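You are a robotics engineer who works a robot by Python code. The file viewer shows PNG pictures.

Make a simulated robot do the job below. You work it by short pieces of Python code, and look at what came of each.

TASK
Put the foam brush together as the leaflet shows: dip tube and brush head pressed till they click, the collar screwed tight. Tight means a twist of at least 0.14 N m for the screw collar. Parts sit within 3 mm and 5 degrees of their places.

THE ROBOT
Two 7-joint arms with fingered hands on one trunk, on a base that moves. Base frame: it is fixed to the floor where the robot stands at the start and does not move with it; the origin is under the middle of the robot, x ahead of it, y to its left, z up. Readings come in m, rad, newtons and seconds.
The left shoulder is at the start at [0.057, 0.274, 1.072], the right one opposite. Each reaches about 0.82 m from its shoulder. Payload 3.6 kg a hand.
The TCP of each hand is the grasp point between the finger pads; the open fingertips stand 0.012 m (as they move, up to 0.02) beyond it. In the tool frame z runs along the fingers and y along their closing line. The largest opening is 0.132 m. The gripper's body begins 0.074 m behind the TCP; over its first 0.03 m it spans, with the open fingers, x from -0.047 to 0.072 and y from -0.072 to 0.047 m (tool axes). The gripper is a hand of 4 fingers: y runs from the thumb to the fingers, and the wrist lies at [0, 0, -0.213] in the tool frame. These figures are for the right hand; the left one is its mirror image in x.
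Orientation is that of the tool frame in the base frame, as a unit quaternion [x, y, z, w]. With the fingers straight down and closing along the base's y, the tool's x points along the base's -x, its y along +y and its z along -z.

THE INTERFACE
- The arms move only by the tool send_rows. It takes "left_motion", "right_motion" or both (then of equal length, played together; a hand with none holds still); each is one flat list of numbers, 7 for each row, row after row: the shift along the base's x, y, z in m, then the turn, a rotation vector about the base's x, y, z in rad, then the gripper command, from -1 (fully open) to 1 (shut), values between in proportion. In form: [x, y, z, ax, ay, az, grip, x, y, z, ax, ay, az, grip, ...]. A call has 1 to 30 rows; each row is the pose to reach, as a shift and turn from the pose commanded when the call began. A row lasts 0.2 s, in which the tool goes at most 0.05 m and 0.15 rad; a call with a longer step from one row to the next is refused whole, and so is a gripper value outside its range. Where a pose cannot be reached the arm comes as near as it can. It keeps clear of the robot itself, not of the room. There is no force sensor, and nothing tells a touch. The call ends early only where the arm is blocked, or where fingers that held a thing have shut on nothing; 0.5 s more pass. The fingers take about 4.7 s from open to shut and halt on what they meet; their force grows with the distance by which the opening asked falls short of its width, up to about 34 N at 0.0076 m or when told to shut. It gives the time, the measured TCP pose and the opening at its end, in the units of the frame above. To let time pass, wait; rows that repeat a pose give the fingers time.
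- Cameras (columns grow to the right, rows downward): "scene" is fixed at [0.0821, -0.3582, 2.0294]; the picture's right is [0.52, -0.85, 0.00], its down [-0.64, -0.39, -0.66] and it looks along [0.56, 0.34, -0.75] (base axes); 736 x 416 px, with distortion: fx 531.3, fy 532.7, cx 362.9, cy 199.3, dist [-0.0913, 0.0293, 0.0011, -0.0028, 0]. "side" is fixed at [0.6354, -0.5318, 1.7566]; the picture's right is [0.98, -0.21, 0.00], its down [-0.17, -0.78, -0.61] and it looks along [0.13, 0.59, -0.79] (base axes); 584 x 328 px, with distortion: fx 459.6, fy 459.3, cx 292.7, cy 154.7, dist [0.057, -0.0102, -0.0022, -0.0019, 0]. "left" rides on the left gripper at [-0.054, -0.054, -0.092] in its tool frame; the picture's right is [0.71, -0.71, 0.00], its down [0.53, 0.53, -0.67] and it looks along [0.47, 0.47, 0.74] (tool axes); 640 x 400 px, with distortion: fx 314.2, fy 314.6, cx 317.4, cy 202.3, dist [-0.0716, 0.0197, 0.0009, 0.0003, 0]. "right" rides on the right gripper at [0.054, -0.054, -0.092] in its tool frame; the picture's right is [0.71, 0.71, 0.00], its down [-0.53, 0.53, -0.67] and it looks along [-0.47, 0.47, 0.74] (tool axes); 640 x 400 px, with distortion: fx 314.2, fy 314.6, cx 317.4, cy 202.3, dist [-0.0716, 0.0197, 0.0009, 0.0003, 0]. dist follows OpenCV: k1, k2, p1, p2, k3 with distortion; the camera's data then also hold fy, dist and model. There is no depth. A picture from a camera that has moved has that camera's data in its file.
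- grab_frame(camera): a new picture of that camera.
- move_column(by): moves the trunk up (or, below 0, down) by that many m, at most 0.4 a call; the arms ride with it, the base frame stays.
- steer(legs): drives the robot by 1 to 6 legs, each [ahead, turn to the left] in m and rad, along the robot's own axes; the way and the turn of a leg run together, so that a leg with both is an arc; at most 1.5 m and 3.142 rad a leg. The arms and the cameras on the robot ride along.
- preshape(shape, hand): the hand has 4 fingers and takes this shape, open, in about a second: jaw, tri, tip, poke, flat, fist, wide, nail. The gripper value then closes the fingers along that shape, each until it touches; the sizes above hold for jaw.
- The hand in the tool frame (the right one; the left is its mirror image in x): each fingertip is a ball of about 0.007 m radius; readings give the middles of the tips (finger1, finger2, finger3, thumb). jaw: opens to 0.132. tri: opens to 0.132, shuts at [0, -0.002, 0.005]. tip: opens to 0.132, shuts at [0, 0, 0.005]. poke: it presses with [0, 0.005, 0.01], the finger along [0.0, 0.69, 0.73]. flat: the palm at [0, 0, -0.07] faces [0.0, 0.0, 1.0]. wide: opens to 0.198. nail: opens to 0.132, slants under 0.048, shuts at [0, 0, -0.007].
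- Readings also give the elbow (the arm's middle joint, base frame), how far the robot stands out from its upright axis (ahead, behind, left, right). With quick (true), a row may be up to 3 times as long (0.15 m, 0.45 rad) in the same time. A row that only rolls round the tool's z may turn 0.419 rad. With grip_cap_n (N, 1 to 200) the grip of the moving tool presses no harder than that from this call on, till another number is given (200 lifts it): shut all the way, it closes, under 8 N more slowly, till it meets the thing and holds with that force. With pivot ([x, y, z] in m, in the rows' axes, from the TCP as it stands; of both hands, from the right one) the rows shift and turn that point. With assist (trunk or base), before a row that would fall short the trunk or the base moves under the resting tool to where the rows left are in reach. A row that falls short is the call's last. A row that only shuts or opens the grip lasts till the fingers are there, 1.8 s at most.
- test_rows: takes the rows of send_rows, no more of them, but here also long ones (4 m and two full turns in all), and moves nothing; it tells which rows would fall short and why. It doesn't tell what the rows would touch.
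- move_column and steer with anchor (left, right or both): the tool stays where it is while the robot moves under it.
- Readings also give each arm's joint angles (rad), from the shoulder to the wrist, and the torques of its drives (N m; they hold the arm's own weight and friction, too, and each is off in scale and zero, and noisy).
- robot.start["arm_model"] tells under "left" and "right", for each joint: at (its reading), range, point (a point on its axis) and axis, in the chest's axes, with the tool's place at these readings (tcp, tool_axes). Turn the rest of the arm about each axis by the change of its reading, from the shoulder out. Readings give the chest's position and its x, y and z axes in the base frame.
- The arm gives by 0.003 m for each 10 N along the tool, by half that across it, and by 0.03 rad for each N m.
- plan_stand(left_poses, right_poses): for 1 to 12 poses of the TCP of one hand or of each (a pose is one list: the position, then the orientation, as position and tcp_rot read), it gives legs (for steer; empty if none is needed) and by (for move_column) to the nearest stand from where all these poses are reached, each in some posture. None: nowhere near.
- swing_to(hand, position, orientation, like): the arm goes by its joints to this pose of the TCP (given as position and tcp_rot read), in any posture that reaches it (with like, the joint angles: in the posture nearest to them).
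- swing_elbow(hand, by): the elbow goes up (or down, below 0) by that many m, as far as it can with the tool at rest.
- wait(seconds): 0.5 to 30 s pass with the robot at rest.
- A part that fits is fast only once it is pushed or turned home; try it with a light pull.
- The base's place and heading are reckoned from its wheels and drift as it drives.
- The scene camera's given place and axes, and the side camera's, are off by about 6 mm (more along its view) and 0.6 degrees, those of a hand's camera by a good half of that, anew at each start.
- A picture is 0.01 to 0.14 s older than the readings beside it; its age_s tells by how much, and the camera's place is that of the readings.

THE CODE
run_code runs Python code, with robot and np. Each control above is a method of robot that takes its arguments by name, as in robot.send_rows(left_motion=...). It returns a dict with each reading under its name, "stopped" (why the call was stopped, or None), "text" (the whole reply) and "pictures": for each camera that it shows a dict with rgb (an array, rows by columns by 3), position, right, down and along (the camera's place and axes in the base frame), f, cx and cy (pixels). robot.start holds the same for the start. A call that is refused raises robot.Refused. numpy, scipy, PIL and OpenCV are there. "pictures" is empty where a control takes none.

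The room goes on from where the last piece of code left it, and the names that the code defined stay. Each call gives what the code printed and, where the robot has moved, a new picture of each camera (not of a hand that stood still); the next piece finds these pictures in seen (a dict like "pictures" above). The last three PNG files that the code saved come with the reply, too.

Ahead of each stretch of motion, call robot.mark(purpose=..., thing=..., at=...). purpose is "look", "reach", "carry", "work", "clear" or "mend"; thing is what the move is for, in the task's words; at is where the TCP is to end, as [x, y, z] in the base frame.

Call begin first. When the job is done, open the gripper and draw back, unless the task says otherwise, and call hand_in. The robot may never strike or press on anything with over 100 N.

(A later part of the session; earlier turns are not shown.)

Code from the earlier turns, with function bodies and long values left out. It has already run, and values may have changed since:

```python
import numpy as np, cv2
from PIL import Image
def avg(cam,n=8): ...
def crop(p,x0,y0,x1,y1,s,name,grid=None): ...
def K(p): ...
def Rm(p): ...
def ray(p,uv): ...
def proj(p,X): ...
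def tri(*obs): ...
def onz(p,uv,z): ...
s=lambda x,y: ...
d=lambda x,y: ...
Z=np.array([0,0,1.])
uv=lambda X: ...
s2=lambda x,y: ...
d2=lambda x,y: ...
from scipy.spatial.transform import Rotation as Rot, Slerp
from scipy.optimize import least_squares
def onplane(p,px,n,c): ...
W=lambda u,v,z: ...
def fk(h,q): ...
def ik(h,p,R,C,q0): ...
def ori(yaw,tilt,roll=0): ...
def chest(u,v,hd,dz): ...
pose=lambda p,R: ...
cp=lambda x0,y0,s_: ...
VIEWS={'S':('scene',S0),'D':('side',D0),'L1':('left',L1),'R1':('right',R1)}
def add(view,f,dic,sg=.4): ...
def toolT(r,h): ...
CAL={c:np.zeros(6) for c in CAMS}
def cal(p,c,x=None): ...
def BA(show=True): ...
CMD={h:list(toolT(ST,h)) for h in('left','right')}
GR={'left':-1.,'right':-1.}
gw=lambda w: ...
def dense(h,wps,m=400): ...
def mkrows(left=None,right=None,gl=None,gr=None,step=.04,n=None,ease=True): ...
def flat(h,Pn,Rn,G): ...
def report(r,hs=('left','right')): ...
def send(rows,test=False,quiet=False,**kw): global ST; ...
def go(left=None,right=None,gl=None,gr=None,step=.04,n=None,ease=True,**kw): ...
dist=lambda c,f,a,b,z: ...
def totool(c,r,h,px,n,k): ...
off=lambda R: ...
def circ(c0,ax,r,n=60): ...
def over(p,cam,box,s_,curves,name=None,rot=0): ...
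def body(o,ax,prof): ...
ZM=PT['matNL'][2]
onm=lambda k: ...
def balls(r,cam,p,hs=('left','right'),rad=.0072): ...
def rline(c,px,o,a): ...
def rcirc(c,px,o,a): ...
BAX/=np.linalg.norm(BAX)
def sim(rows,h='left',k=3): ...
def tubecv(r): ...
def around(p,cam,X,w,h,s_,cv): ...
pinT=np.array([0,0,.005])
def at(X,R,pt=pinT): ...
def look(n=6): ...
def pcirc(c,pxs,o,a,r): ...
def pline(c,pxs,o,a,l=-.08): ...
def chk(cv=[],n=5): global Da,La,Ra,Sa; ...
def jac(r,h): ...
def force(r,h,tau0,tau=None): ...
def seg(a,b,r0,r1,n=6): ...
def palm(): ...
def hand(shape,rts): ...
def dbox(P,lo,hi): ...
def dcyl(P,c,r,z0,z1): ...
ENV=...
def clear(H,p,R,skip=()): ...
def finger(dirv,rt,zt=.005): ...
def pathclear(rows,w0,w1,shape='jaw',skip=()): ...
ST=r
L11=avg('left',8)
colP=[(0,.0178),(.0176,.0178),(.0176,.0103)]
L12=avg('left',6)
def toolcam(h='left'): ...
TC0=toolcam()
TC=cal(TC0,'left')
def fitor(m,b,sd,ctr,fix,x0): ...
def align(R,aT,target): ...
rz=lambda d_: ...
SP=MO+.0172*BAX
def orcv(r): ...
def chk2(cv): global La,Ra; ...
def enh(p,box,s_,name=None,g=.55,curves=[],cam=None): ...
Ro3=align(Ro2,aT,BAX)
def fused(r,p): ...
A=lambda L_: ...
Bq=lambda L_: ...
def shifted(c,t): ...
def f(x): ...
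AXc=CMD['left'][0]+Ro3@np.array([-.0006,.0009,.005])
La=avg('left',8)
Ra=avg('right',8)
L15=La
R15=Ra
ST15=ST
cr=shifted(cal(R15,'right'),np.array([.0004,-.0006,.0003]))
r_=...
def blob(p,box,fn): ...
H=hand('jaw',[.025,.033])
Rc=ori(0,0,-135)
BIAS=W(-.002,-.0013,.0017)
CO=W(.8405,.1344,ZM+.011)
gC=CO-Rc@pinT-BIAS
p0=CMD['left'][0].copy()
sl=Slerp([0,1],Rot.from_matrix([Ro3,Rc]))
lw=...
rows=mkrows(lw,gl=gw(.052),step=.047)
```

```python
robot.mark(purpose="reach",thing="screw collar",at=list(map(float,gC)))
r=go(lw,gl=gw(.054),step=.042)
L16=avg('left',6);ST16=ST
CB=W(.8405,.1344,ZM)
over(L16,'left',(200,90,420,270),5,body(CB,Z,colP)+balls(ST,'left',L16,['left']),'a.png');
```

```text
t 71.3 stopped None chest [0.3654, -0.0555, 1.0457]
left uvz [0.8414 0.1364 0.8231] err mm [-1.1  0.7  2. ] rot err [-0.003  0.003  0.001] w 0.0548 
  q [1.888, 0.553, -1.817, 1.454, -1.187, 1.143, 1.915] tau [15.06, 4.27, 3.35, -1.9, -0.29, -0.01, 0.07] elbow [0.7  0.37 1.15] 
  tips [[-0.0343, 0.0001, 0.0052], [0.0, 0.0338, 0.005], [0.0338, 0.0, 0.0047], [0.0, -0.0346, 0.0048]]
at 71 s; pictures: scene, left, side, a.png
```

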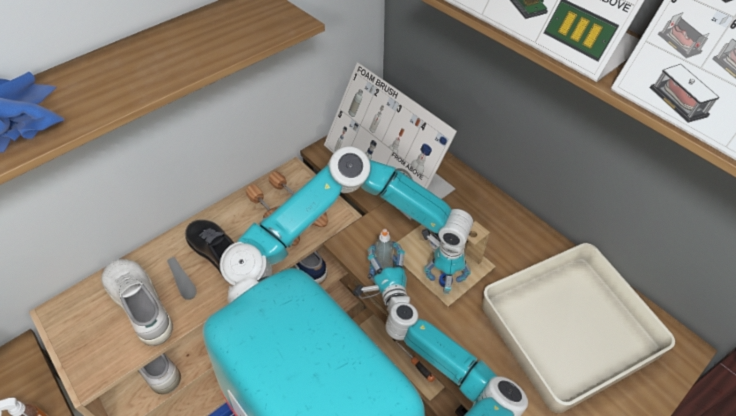

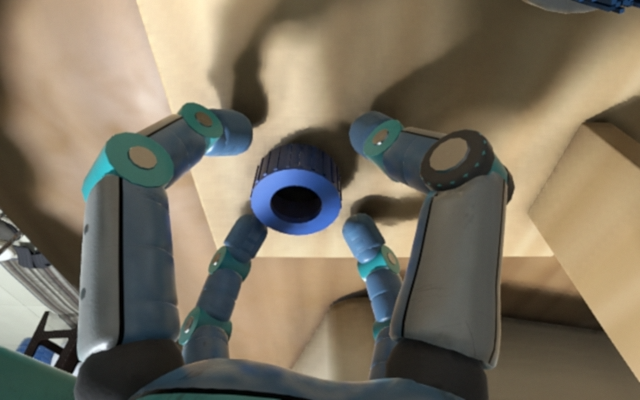

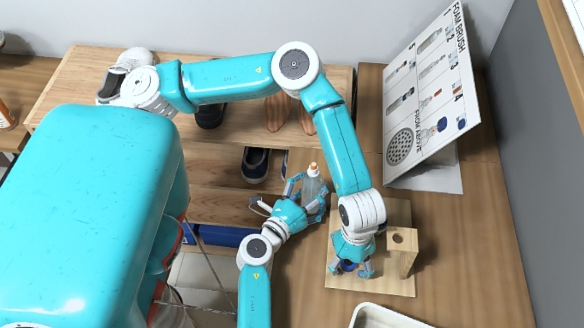

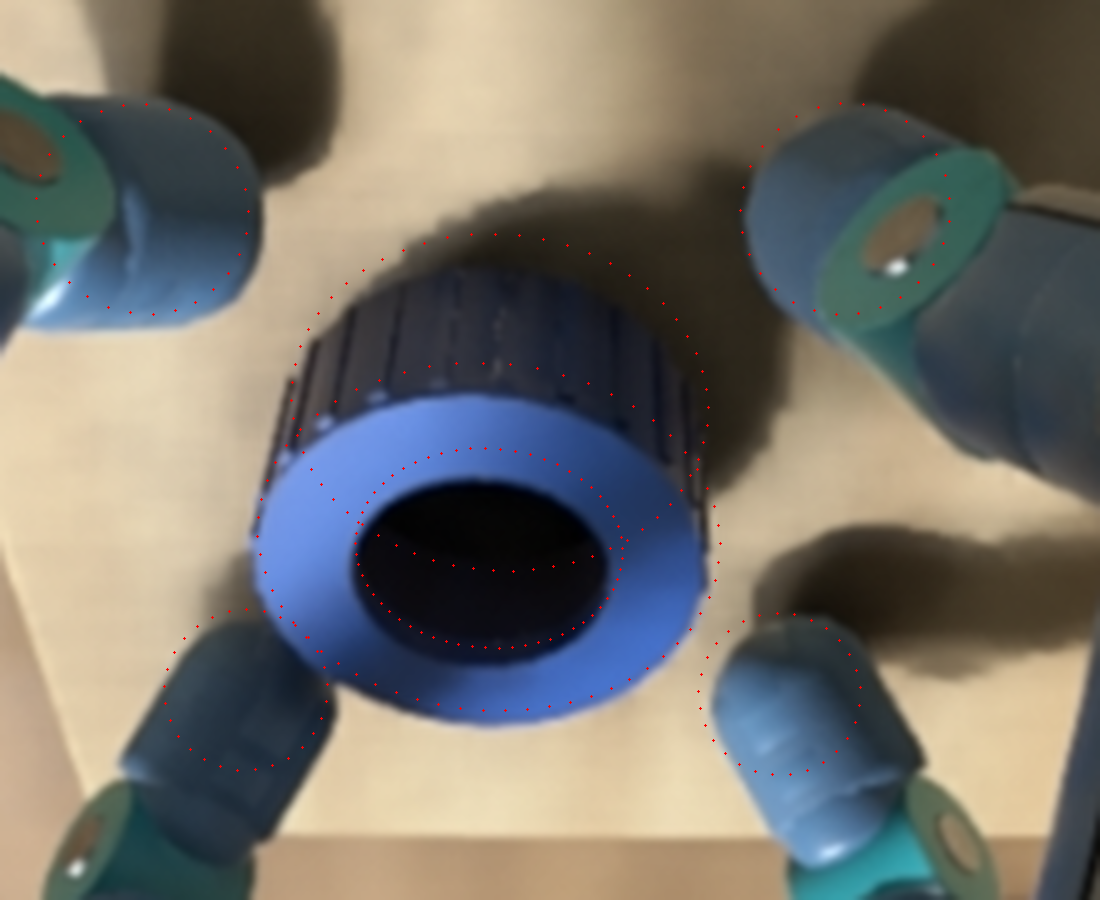

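```python
f16=cp(200,90,5)
outer=[f16(*a) for a in[(252,560),(285,468),(370,410),(475,393),(590,418),(675,485),(706,580),(660,672),(570,716),(490,725),(390,707),(290,647)]]
inner=[f16(*a) for a in[(350,565),(385,505),(475,478),(570,505),(609,572),(575,635),(485,663),(390,637)]]
def fitcol(outer,inner,x0=[0,0,-.002],tilt=False):
    def f(x):
        a=np.array([x[3],x[4],-1]);a/=np.linalg.norm(a);return np.r_[pcirc(TC,outer,x[:3],a,.0178),pcirc(TC,inner,x[:3],a,x[5]),x[3:5]/(.1 if tilt else .003)]
    r=least_squares(f,np.r_[x0,0,0,.0103],x_scale=[.001]*3+[.05]*2+[.001]);print(r.x,r.fun.round(1));return r.x
x=fitcol(outer,inner)
p,R=toolT(ST,'left');zc=p[2]-.8243
o,dd=ray(TC,proj(TC,x[:3])[0]);c2=o+dd*(zc-o[2])/dd[2];print('by height',c2)
off=(x[:3]+c2)/2;off[2]=0;print('shift',uv(Rc@off))
```

```text
[ 0.0021  0.0065 -0.0005  0.0003  0.0004  0.0101] [ 0.4 -0.  -0.2 -0.2 -0.1 -0.2  0.3  0.7 -0.2 -0.6 -0.7  0.3  0.4 -0.2
 -0.4  0.3  0.3 -0.4 -0.5  0.3  0.1  0.1]
by height [ 0.0017  0.006  -0.0012]
shift [-0.0031 -0.0057  0.    ]
at 71 s; pictures: none, as the robot has not moved
```

```python
print(proj(TC,np.array([[0,0,.005],[0,0,-.0012]])))
def tipov(Lx,Sx,box,s_,name=None):
    return enh(Lx,box,s_,name,g=.8,curves=[circ(np.array(t),np.array(t)-TC['position'],.0072,40) for t in Sx['left_fingertips']],cam=TC)
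tipov(L16,ST16,(190,95,410,260),6,'a.png');tipov(L15,ST15,(220,115,400,250),7,'b.png')
p,R=toolT(ST,'left');print(R.T@(L16['position']-p),R.T@Rm(L16))
```

```text
[[303.4066 183.9884]
 [302.8345 194.1286]]
[-0.0536 -0.0555 -0.0917] [[ 0.7082  0.5255  0.4716]
 [-0.7061  0.5274  0.4726]
 [-0.0003 -0.6676  0.7446]]
at 71 s; pictures: a.png, b.png
```

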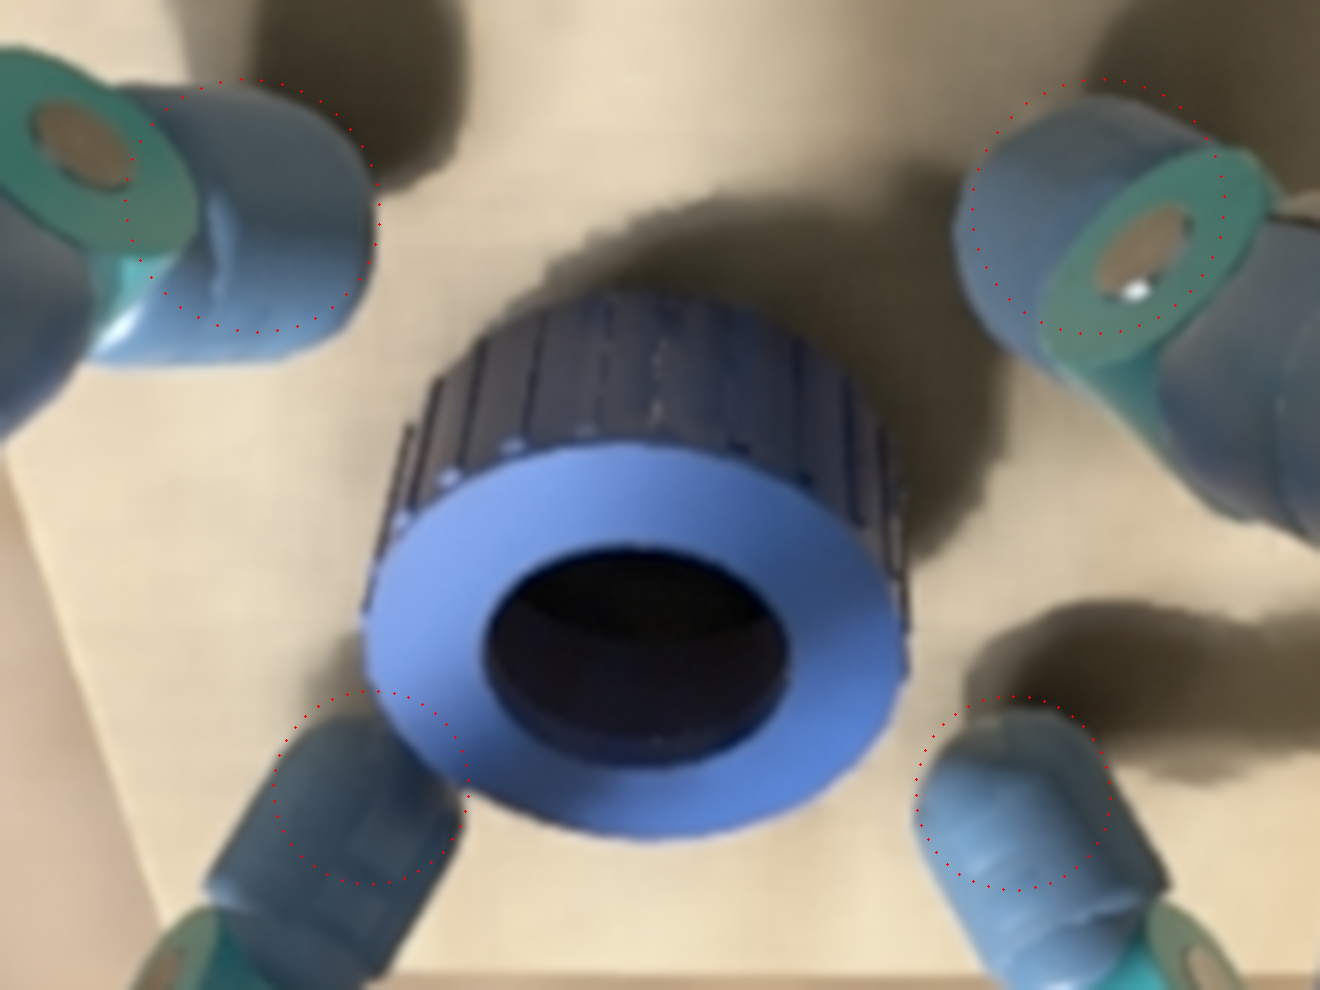

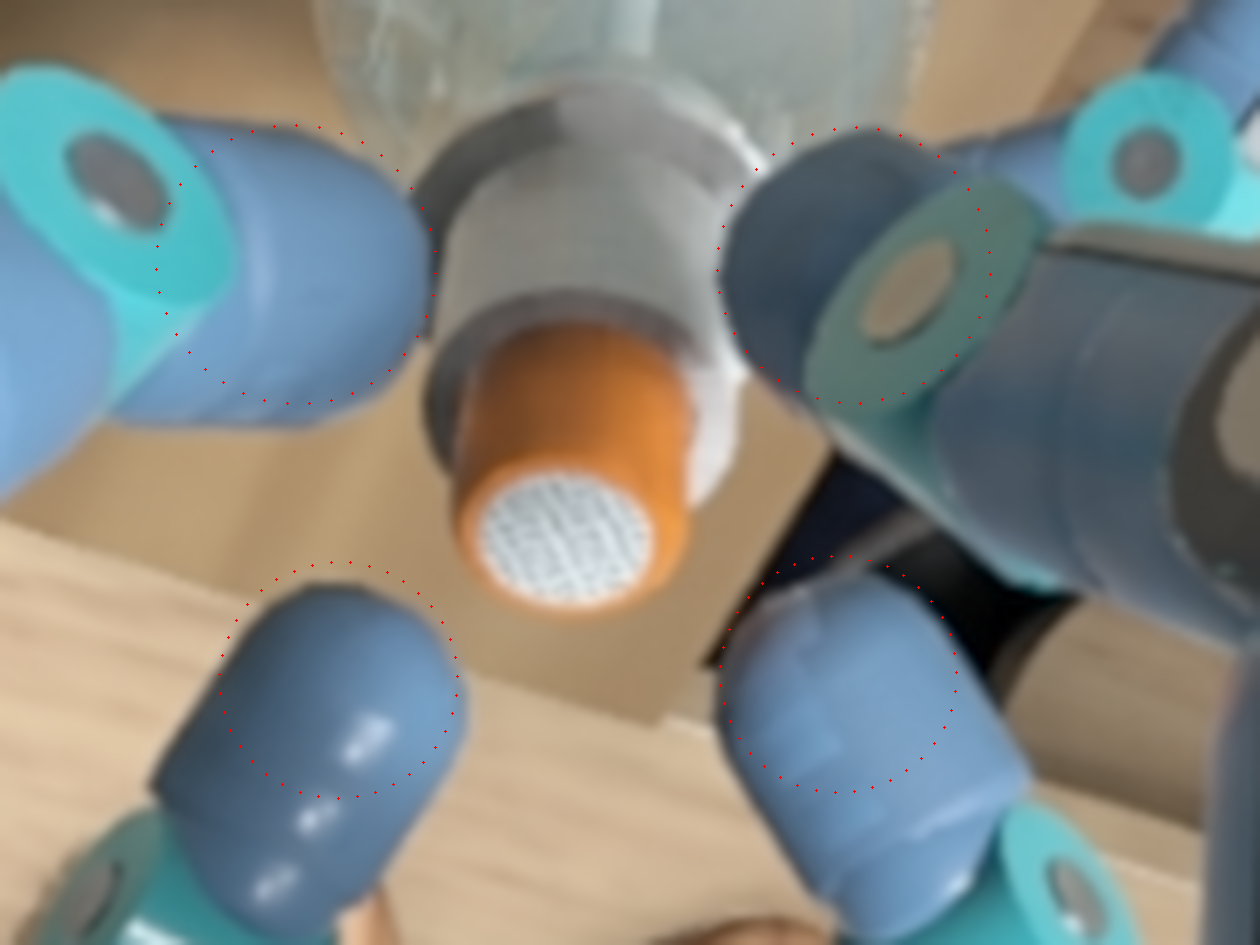

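```python
CAL['left']=CAL['left']+np.array([.0002,-.0011,0,0,0,0]);TC=cal(TC0,'left')
gC2=CMD['left'][0]+W(-.0026,-.0036,-.0005)
r=go([(gC2,Rc)],gl=gw(.044),n=2,ease=False,quiet=True)
r=go([(gC2,Rc)],gl=1.,n=1,grip_cap_n=10)
L17=avg('left',8);ST17=ST
enh(L17,(230,120,380,240),8,'a.png',g=.8);
```

```text
t 73.7 stopped None chest [0.3654, -0.0555, 1.0457]
left uvz [0.839  0.1316 0.8225] err mm [-0.9 -0.5  1.9] rot err [-0.005  0.003  0.001] w 0.0313 
  q [1.89, 0.543, -1.817, 1.457, -1.187, 1.14, 1.929] tau [15.2, 3.81, 3.52, -2.06, -0.25, 0.13, 0.08] elbow [0.7  0.36 1.15] 
  tips [[-0.0212, -0.0002, 0.0047], [0.0008, 0.0219, 0.0045], [0.021, 0.0008, 0.004], [-0.0003, -0.0207, 0.0055]]
at 74 s; pictures: scene, left, side, a.png
```

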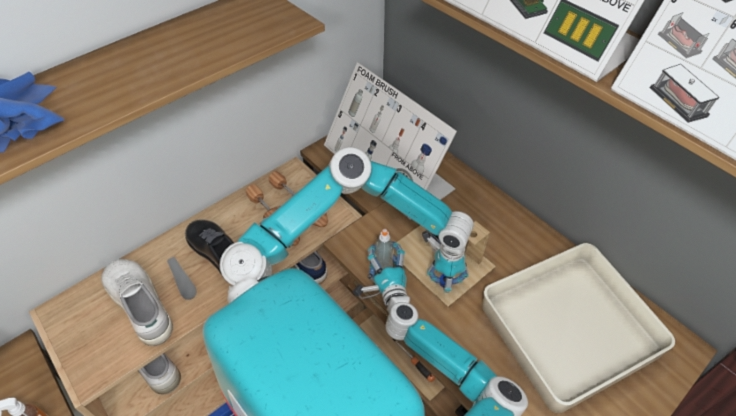

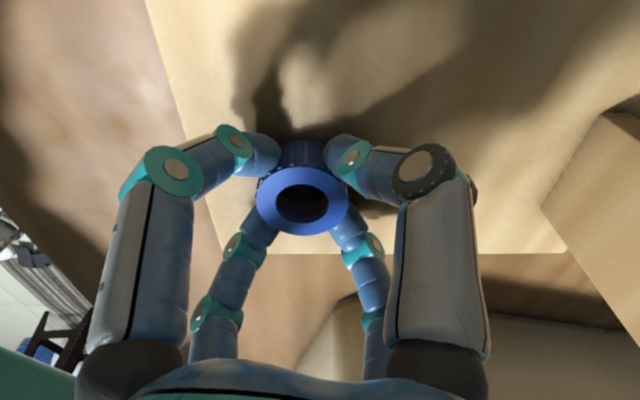

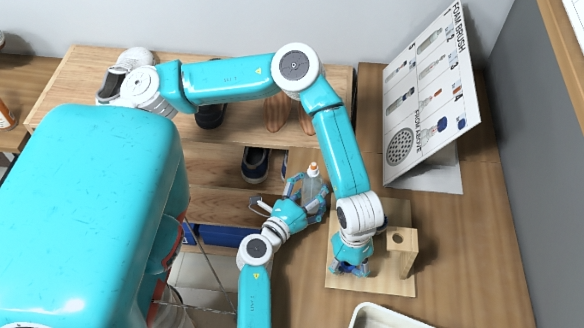

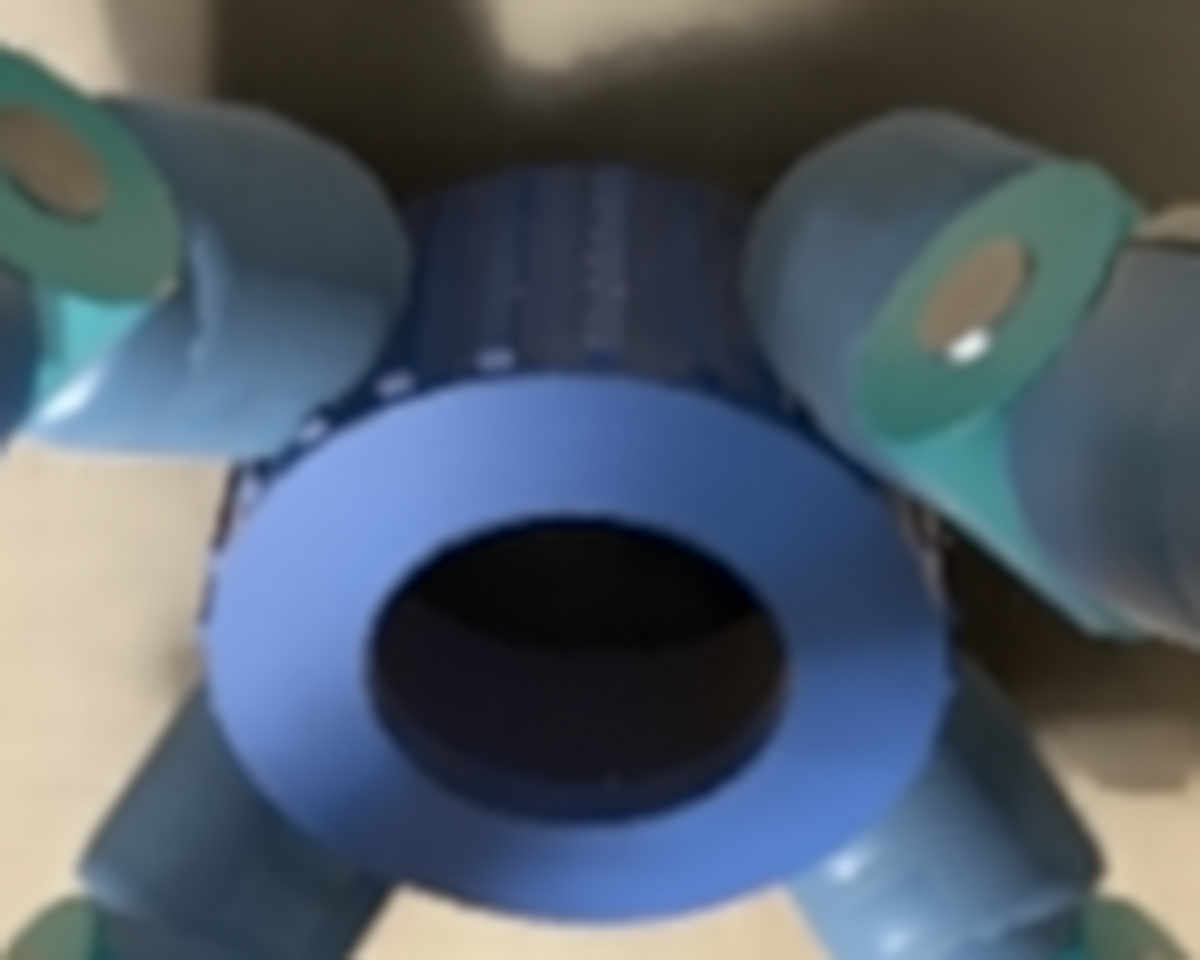

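```python
f17=cp(230,120,8)
outer=[f17(*a) for a in[(207,650),(255,510),(400,403),(570,372),(750,410),(890,510),(949,670),(890,815),(750,897),(590,922),(430,893),(280,805)]]
inner=[f17(*a) for a in[(365,665),(420,560),(570,512),(730,560),(790,675),(730,785),(580,826),(430,783)]]
x=fitcol(outer,inner,tilt=True);x=fitcol(outer,inner);cT=x[:3]
Rc2=align(ori(0,0,-165),np.array([0,0,-1.]),BAX)
axc=lambda z:AXc+W(-.0003,-.0005,0)+BAX*(z-AXc[2])      # commanded frame, z is commanded height
cT0=np.array([.0003,.0008,cT[2]])
pC=axc(.979-.0017)-Rc2@cT0
p0=CMD['left'][0].copy();sl=Slerp([0,1],Rot.from_matrix([Rc,Rc2]))
lw=[(p0+W(-.002,0,.04),Rc),(W(.815,.165,.965),sl(.3).as_matrix()),(pC+W(.008,-.016,.027),sl(.95).as_matrix()),(pC+.014*Z,Rc2),(pC,Rc2)]
rows=mkrows(lw,step=.036);pathclear(rows,.031,.031,skip=('mat','table','collar'))
```

```text
[ 0.0018  0.0021 -0.0022  0.004   0.011   0.0103] [ 0.1 -0.3  0.1  0.4  0.1 -0.1 -0.1  0.5 -0.2 -0.3 -0.5  0.1  0.  -0.2
 -0.2  0.1 -0.4  0.1  0.1  0.6  0.   0.1]
[ 0.002   0.0023 -0.0019  0.0001  0.0002  0.0103] [ 0.2 -0.2  0.1  0.2 -0.  -0.1  0.1  0.7 -0.2 -0.5 -0.7 -0.   0.1 -0.2
 -0.3  0.  -0.3  0.2 -0.   0.6  0.   0.1]
0 [0.84  0.132 0.834] 0.031 [('plate', 0.0159), ('brush', 0.0389)]
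1 [0.838 0.132 0.862] 0.031 [('plate', 0.0177), ('brush', 0.053)]
2 [0.834 0.136 0.896] 0.031 [('plate', 0.0235), ('rhand', 0.0551)]
3 [0.828 0.145 0.928] 0.031 [('plate', 0.0337), ('rhand', 0.0629)]
4 [0.819 0.16  0.958] 0.031 [('plate', 0.0549), ('rhand', 0.0652)]
5 [0.805 0.181 0.977] 0.031 [('rhand', 0.0613), ('bottle', 0.0649)]
6 [0.788 0.208 0.99 ] 0.031 [('bottle', 0.0452), ('rhand', 0.0615)]
7 [0.771 0.236 0.999] 0.031 [('bottle', 0.0244), ('rhand', 0.0703)]
8 [0.754 0.266 1.002] 0.031 [('bottle', 0.0194), ('rhand', 0.0738)]
9 [0.748 0.279 0.987] 0.031 [('bottle', 0.0064), ('rhand', 0.0637)]
10 [0.748 0.279 0.975] 0.031 [('bottle', 0.0001), ('rhand', 0.0533)]
at 74 s; pictures: none, as the robot has not moved
```

```python
cT0=np.array([.0004,.0008,-.0038]);pC=axc(.979-.0017)-Rc2@cT0
lw=[(p0+W(-.002,0,.04),Rc),(W(.815,.165,.965),sl(.3).as_matrix()),(pC+W(.008,-.016,.03),sl(.95).as_matrix()),(pC+.016*Z,Rc2),(pC,Rc2)]
robot.mark(purpose="carry",thing="screw collar",at=list(map(float,pC-.03*Z)))
r=go(lw,step=.03)
La=avg('left',8);Ra=avg('right',8)
enh(La,(230,90,380,240),7,'a.png',g=.8);enh(Ra,(540,135,640,285),7,'b.png',g=.7);
```

```text
t 76.8 stopped None chest [0.3642, -0.0563, 1.0464]
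left uvz [0.7452 0.2798 0.9751] err mm [-2.5  0.9  1.6] rot err [-0.002  0.001  0.   ] w 0.0314 
  q [2.21, 1.183, -1.829, 2.025, -1.051, 1.312, 2.407] tau [10.96, 0.2, 3.49, -2.64, -0.2, 0.17, 0.07] elbow [0.59 0.52 1.24] 
  tips [[-0.0212, -0.0002, 0.0047], [0.0008, 0.0219, 0.0045], [0.021, 0.0008, 0.004], [-0.0003, -0.0207, 0.0055]]
at 77 s; pictures: scene, left, side, a.png, b.png
```

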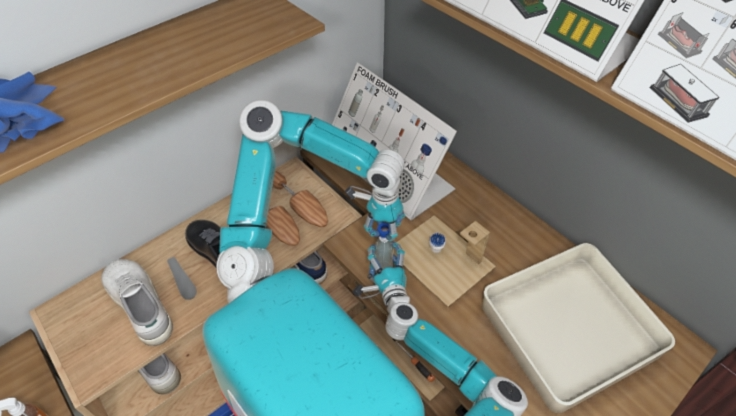

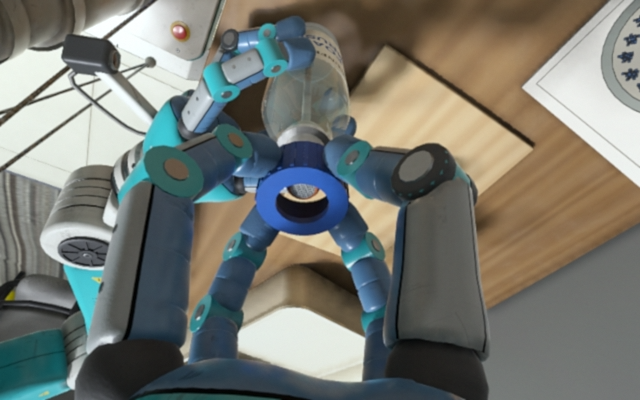

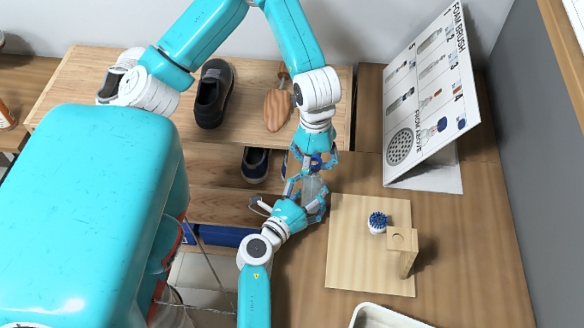

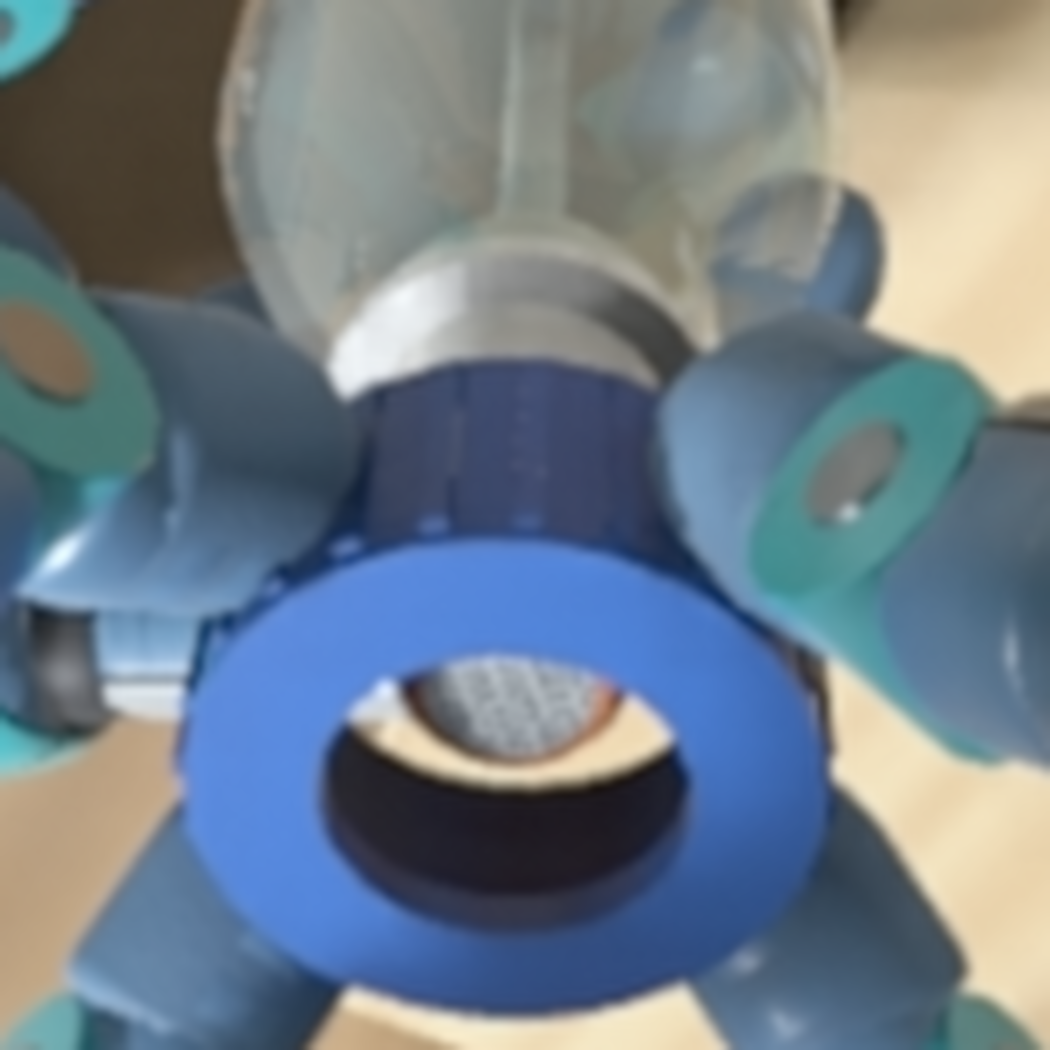

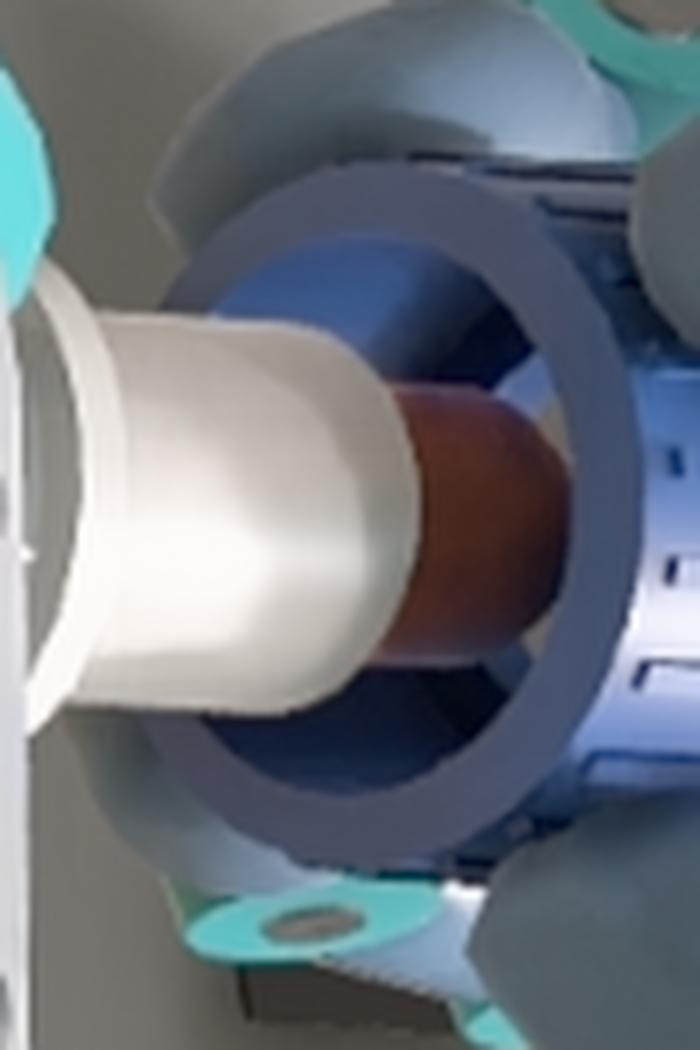

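```python
tL=np.array([11.1,1.2,3.55,-2.3,-.2,.1,.07])
pC1=CMD['left'][0]+W(.0002,-.0003,0)-BAX*.023
r=go([(pC1,Rc2)],step=.005)
print(force(ST,'left',tL))
def chk3():
    global La,Ra
    La=avg('left',6);Ra=avg('right',6)
    i1=enh(La,(240,110,370,250),6,g=.8);i2=enh(Ra,(520,140,640,280),6,g=.7);Image.fromarray(np.hstack([i1,i2])).save('a.png')
chk3()
```

```text
t 78.7 stopped None chest [0.3643, -0.0562, 1.0459]
left uvz [0.7442 0.2773 0.9516] err mm [-3.9 -1.3  1.1] rot err [-0.002  0.001  0.   ] w 0.0314 
  q [2.194, 1.168, -1.874, 2.051, -1.086, 1.25, 2.423] tau [10.77, 0.45, 3.64, -2.24, -0.22, 0.08, 0.06] elbow [0.6  0.52 1.24] 
  tips [[-0.0212, -0.0002, 0.0047], [0.0008, 0.0219, 0.0045], [0.021, 0.0008, 0.004], [-0.0003, -0.0207, 0.0055]]
[ 0.2 -0.5 -0.7]
at 79 s; pictures: scene, left, side, a.png
```

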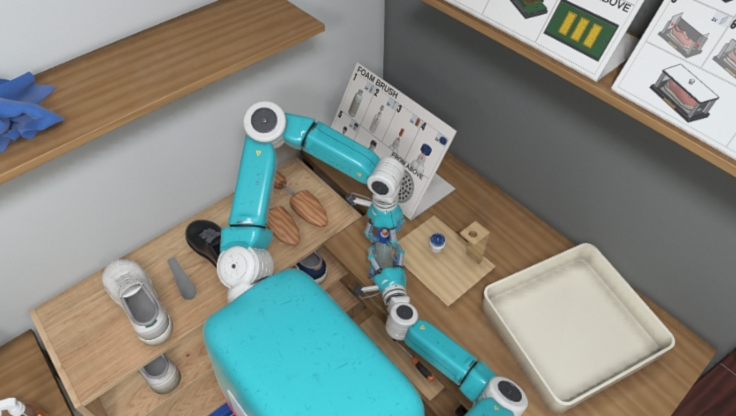

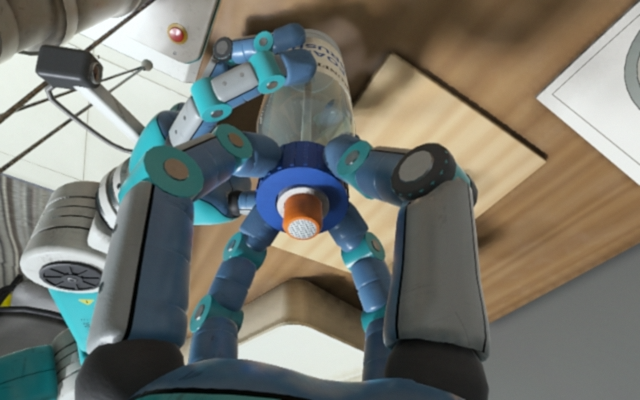

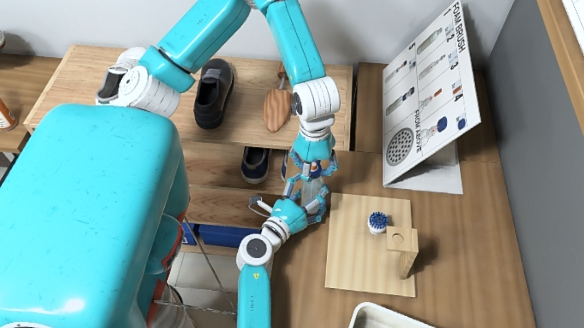

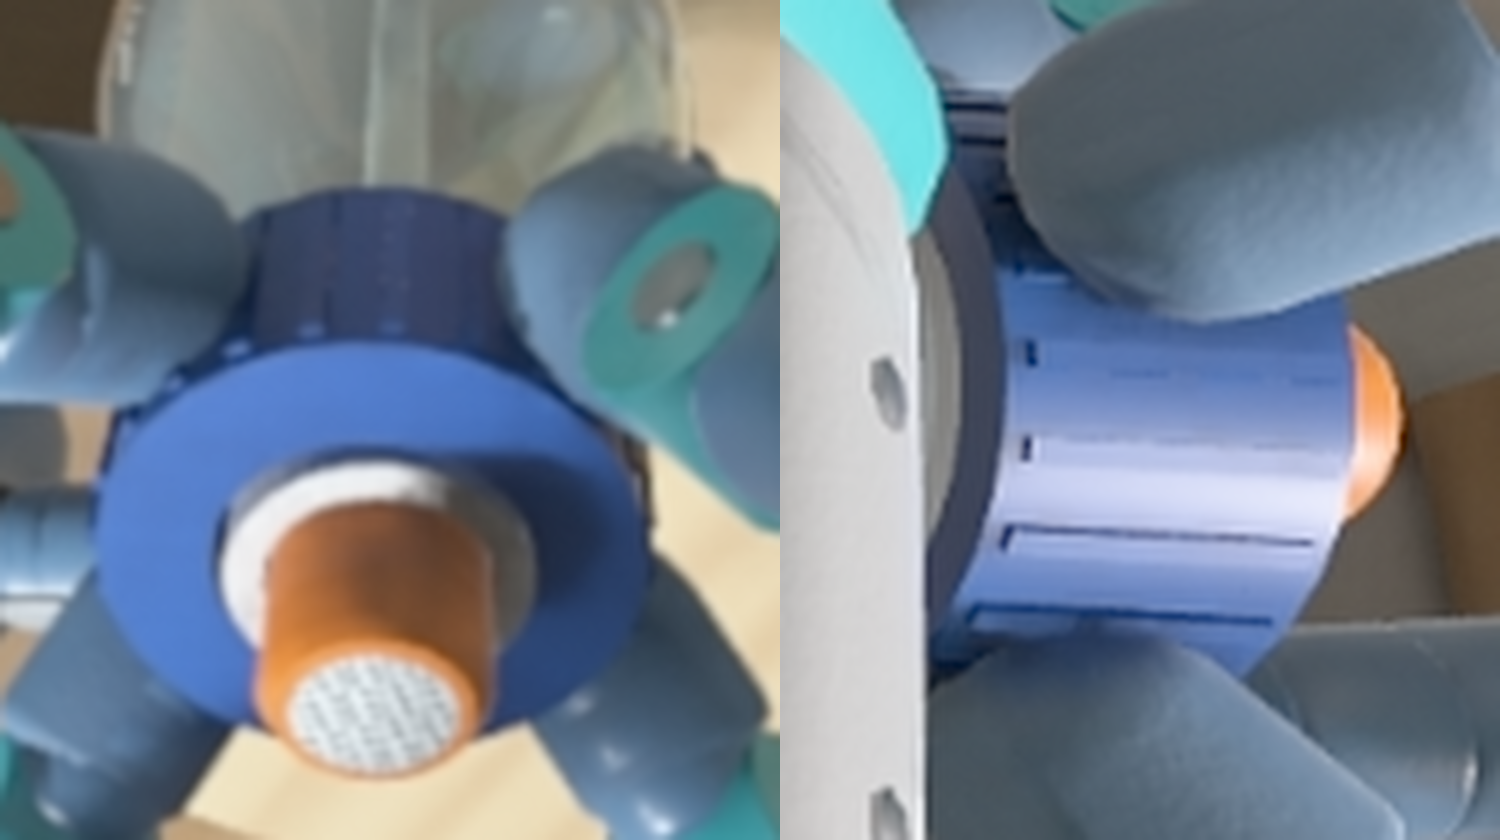

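```python
tL=np.array([10.85,.4,3.57,-2.4,-.21,.12,.065])
pC2=pC1-BAX*.010
r=go([(pC2,Rc2)],step=.003)
print(force(ST,'left',tL));chk3()
```

```text
t 80.4 stopped None chest [0.3656, -0.0554, 1.0465]
left uvz [0.7458 0.2765 0.9479] err mm [-2.4 -2.2  7.4] rot err [-0.002 -0.003 -0.002] w 0.0327 
  q [2.185, 1.164, -1.874, 2.053, -1.098, 1.239, 2.428] tau [5.87, -1.47, 1.28, -1.77, -0.53, -0.73, 0.07] elbow [0.6  0.51 1.24] 
  tips [[-0.0207, -0.0003, 0.0035], [0.0003, 0.0201, 0.0045], [0.021, 0.0008, 0.004], [-0.0001, -0.0204, 0.0037]]
[  3.6  -3.1 -13.7]
at 80 s; pictures: scene, left, side, a.png
```

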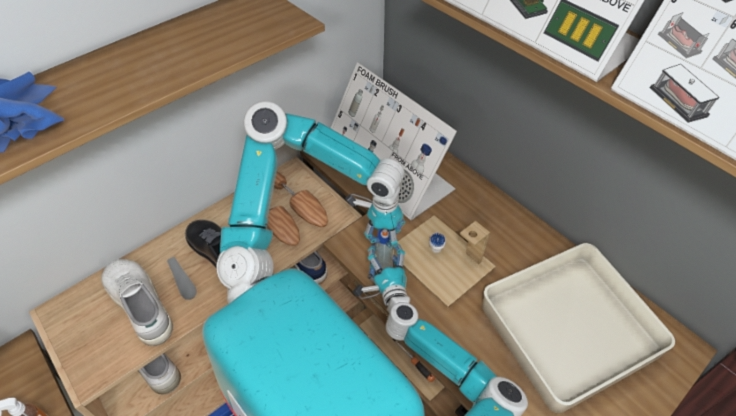

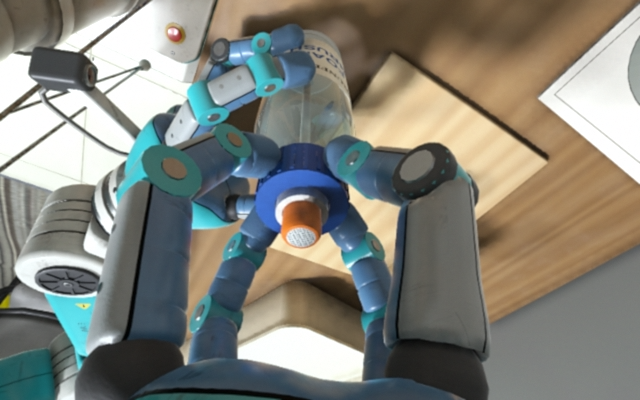

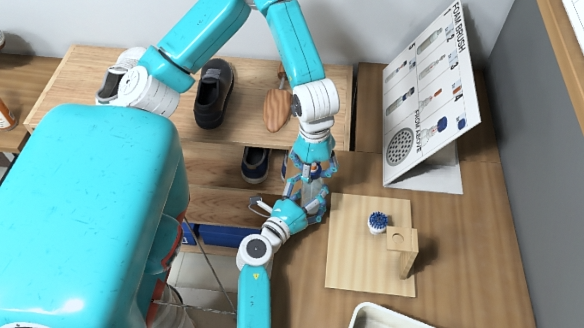

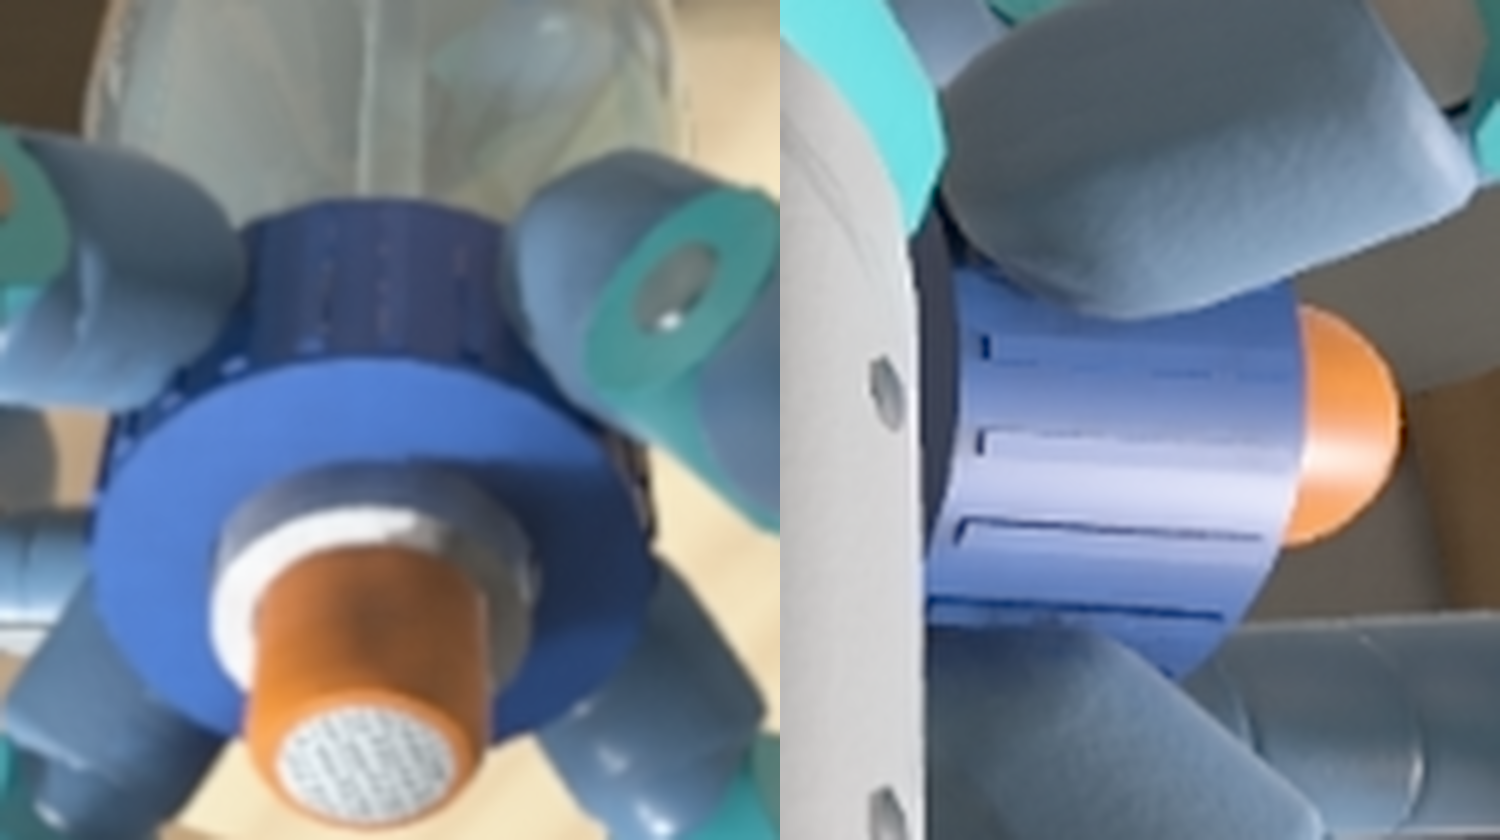

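```python
robot.mark(purpose="work",thing="screw collar",at=list(map(float,pC2)))
def roll(ang,dz=0,da=.3,g=None,dxy=(0,0),**kw):
    n=max(1,int(np.ceil(abs(ang)/da-1e-9)));t=np.arange(1,n+1)/n;p,R=CMD['left']
    Pn=p+np.outer(t,BAX*dz+W(dxy[0],dxy[1],0));Rn=Rot.from_matrix(R)*Rot.from_rotvec(np.outer(t*ang,[0,0,1.]))
    r=send({'left':(Pn,Rn,np.full(n,GR['left'] if g is None else g))},quiet=True,**kw)
    p,R=toolT(r,'left');e=Rot.from_matrix(CMD['left'][1].T@R).as_rotvec()
    print('t',r['t'],'q7',r['left_joint angles'][6],'tau7',r['left_joint torques'][6],'pos',uv(p),'err',(uv(p-CMD['left'][0])*1e3).round(1),'roll err',round(e[2],3),'w',r['left_width'],'F',force(r,'left',tL),'| R tau',r['right_joint torques'][3:])
    return r
Rscrew0=Ra
r=roll(1.57,dz=.002);chk3()
r=roll(1.57,dz=-.0005);i0=np.array(Image.open('a.png'));chk3();Image.fromarray(i0).save('b.png')
```

```text
t 82.1 q7 0.913 tau7 0.0 pos [0.7459 0.2761 0.9476] err [-2.2 -2.6  5.1] roll err 0.0 w 0.033 F [ 2.2 -2.  -8.5] | R tau [3.93, -0.14, 0.55, -0.05]
t 83.8 q7 -0.621 tau7 0.01 pos [0.7466 0.2754 0.9474] err [-1.6 -3.2  5.4] roll err -0.005 w 0.033 F [ 2.4 -1.9 -6.1] | R tau [4.11, -0.24, 0.58, -0.07]
at 84 s; pictures: scene, left, side, a.png, b.png
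```

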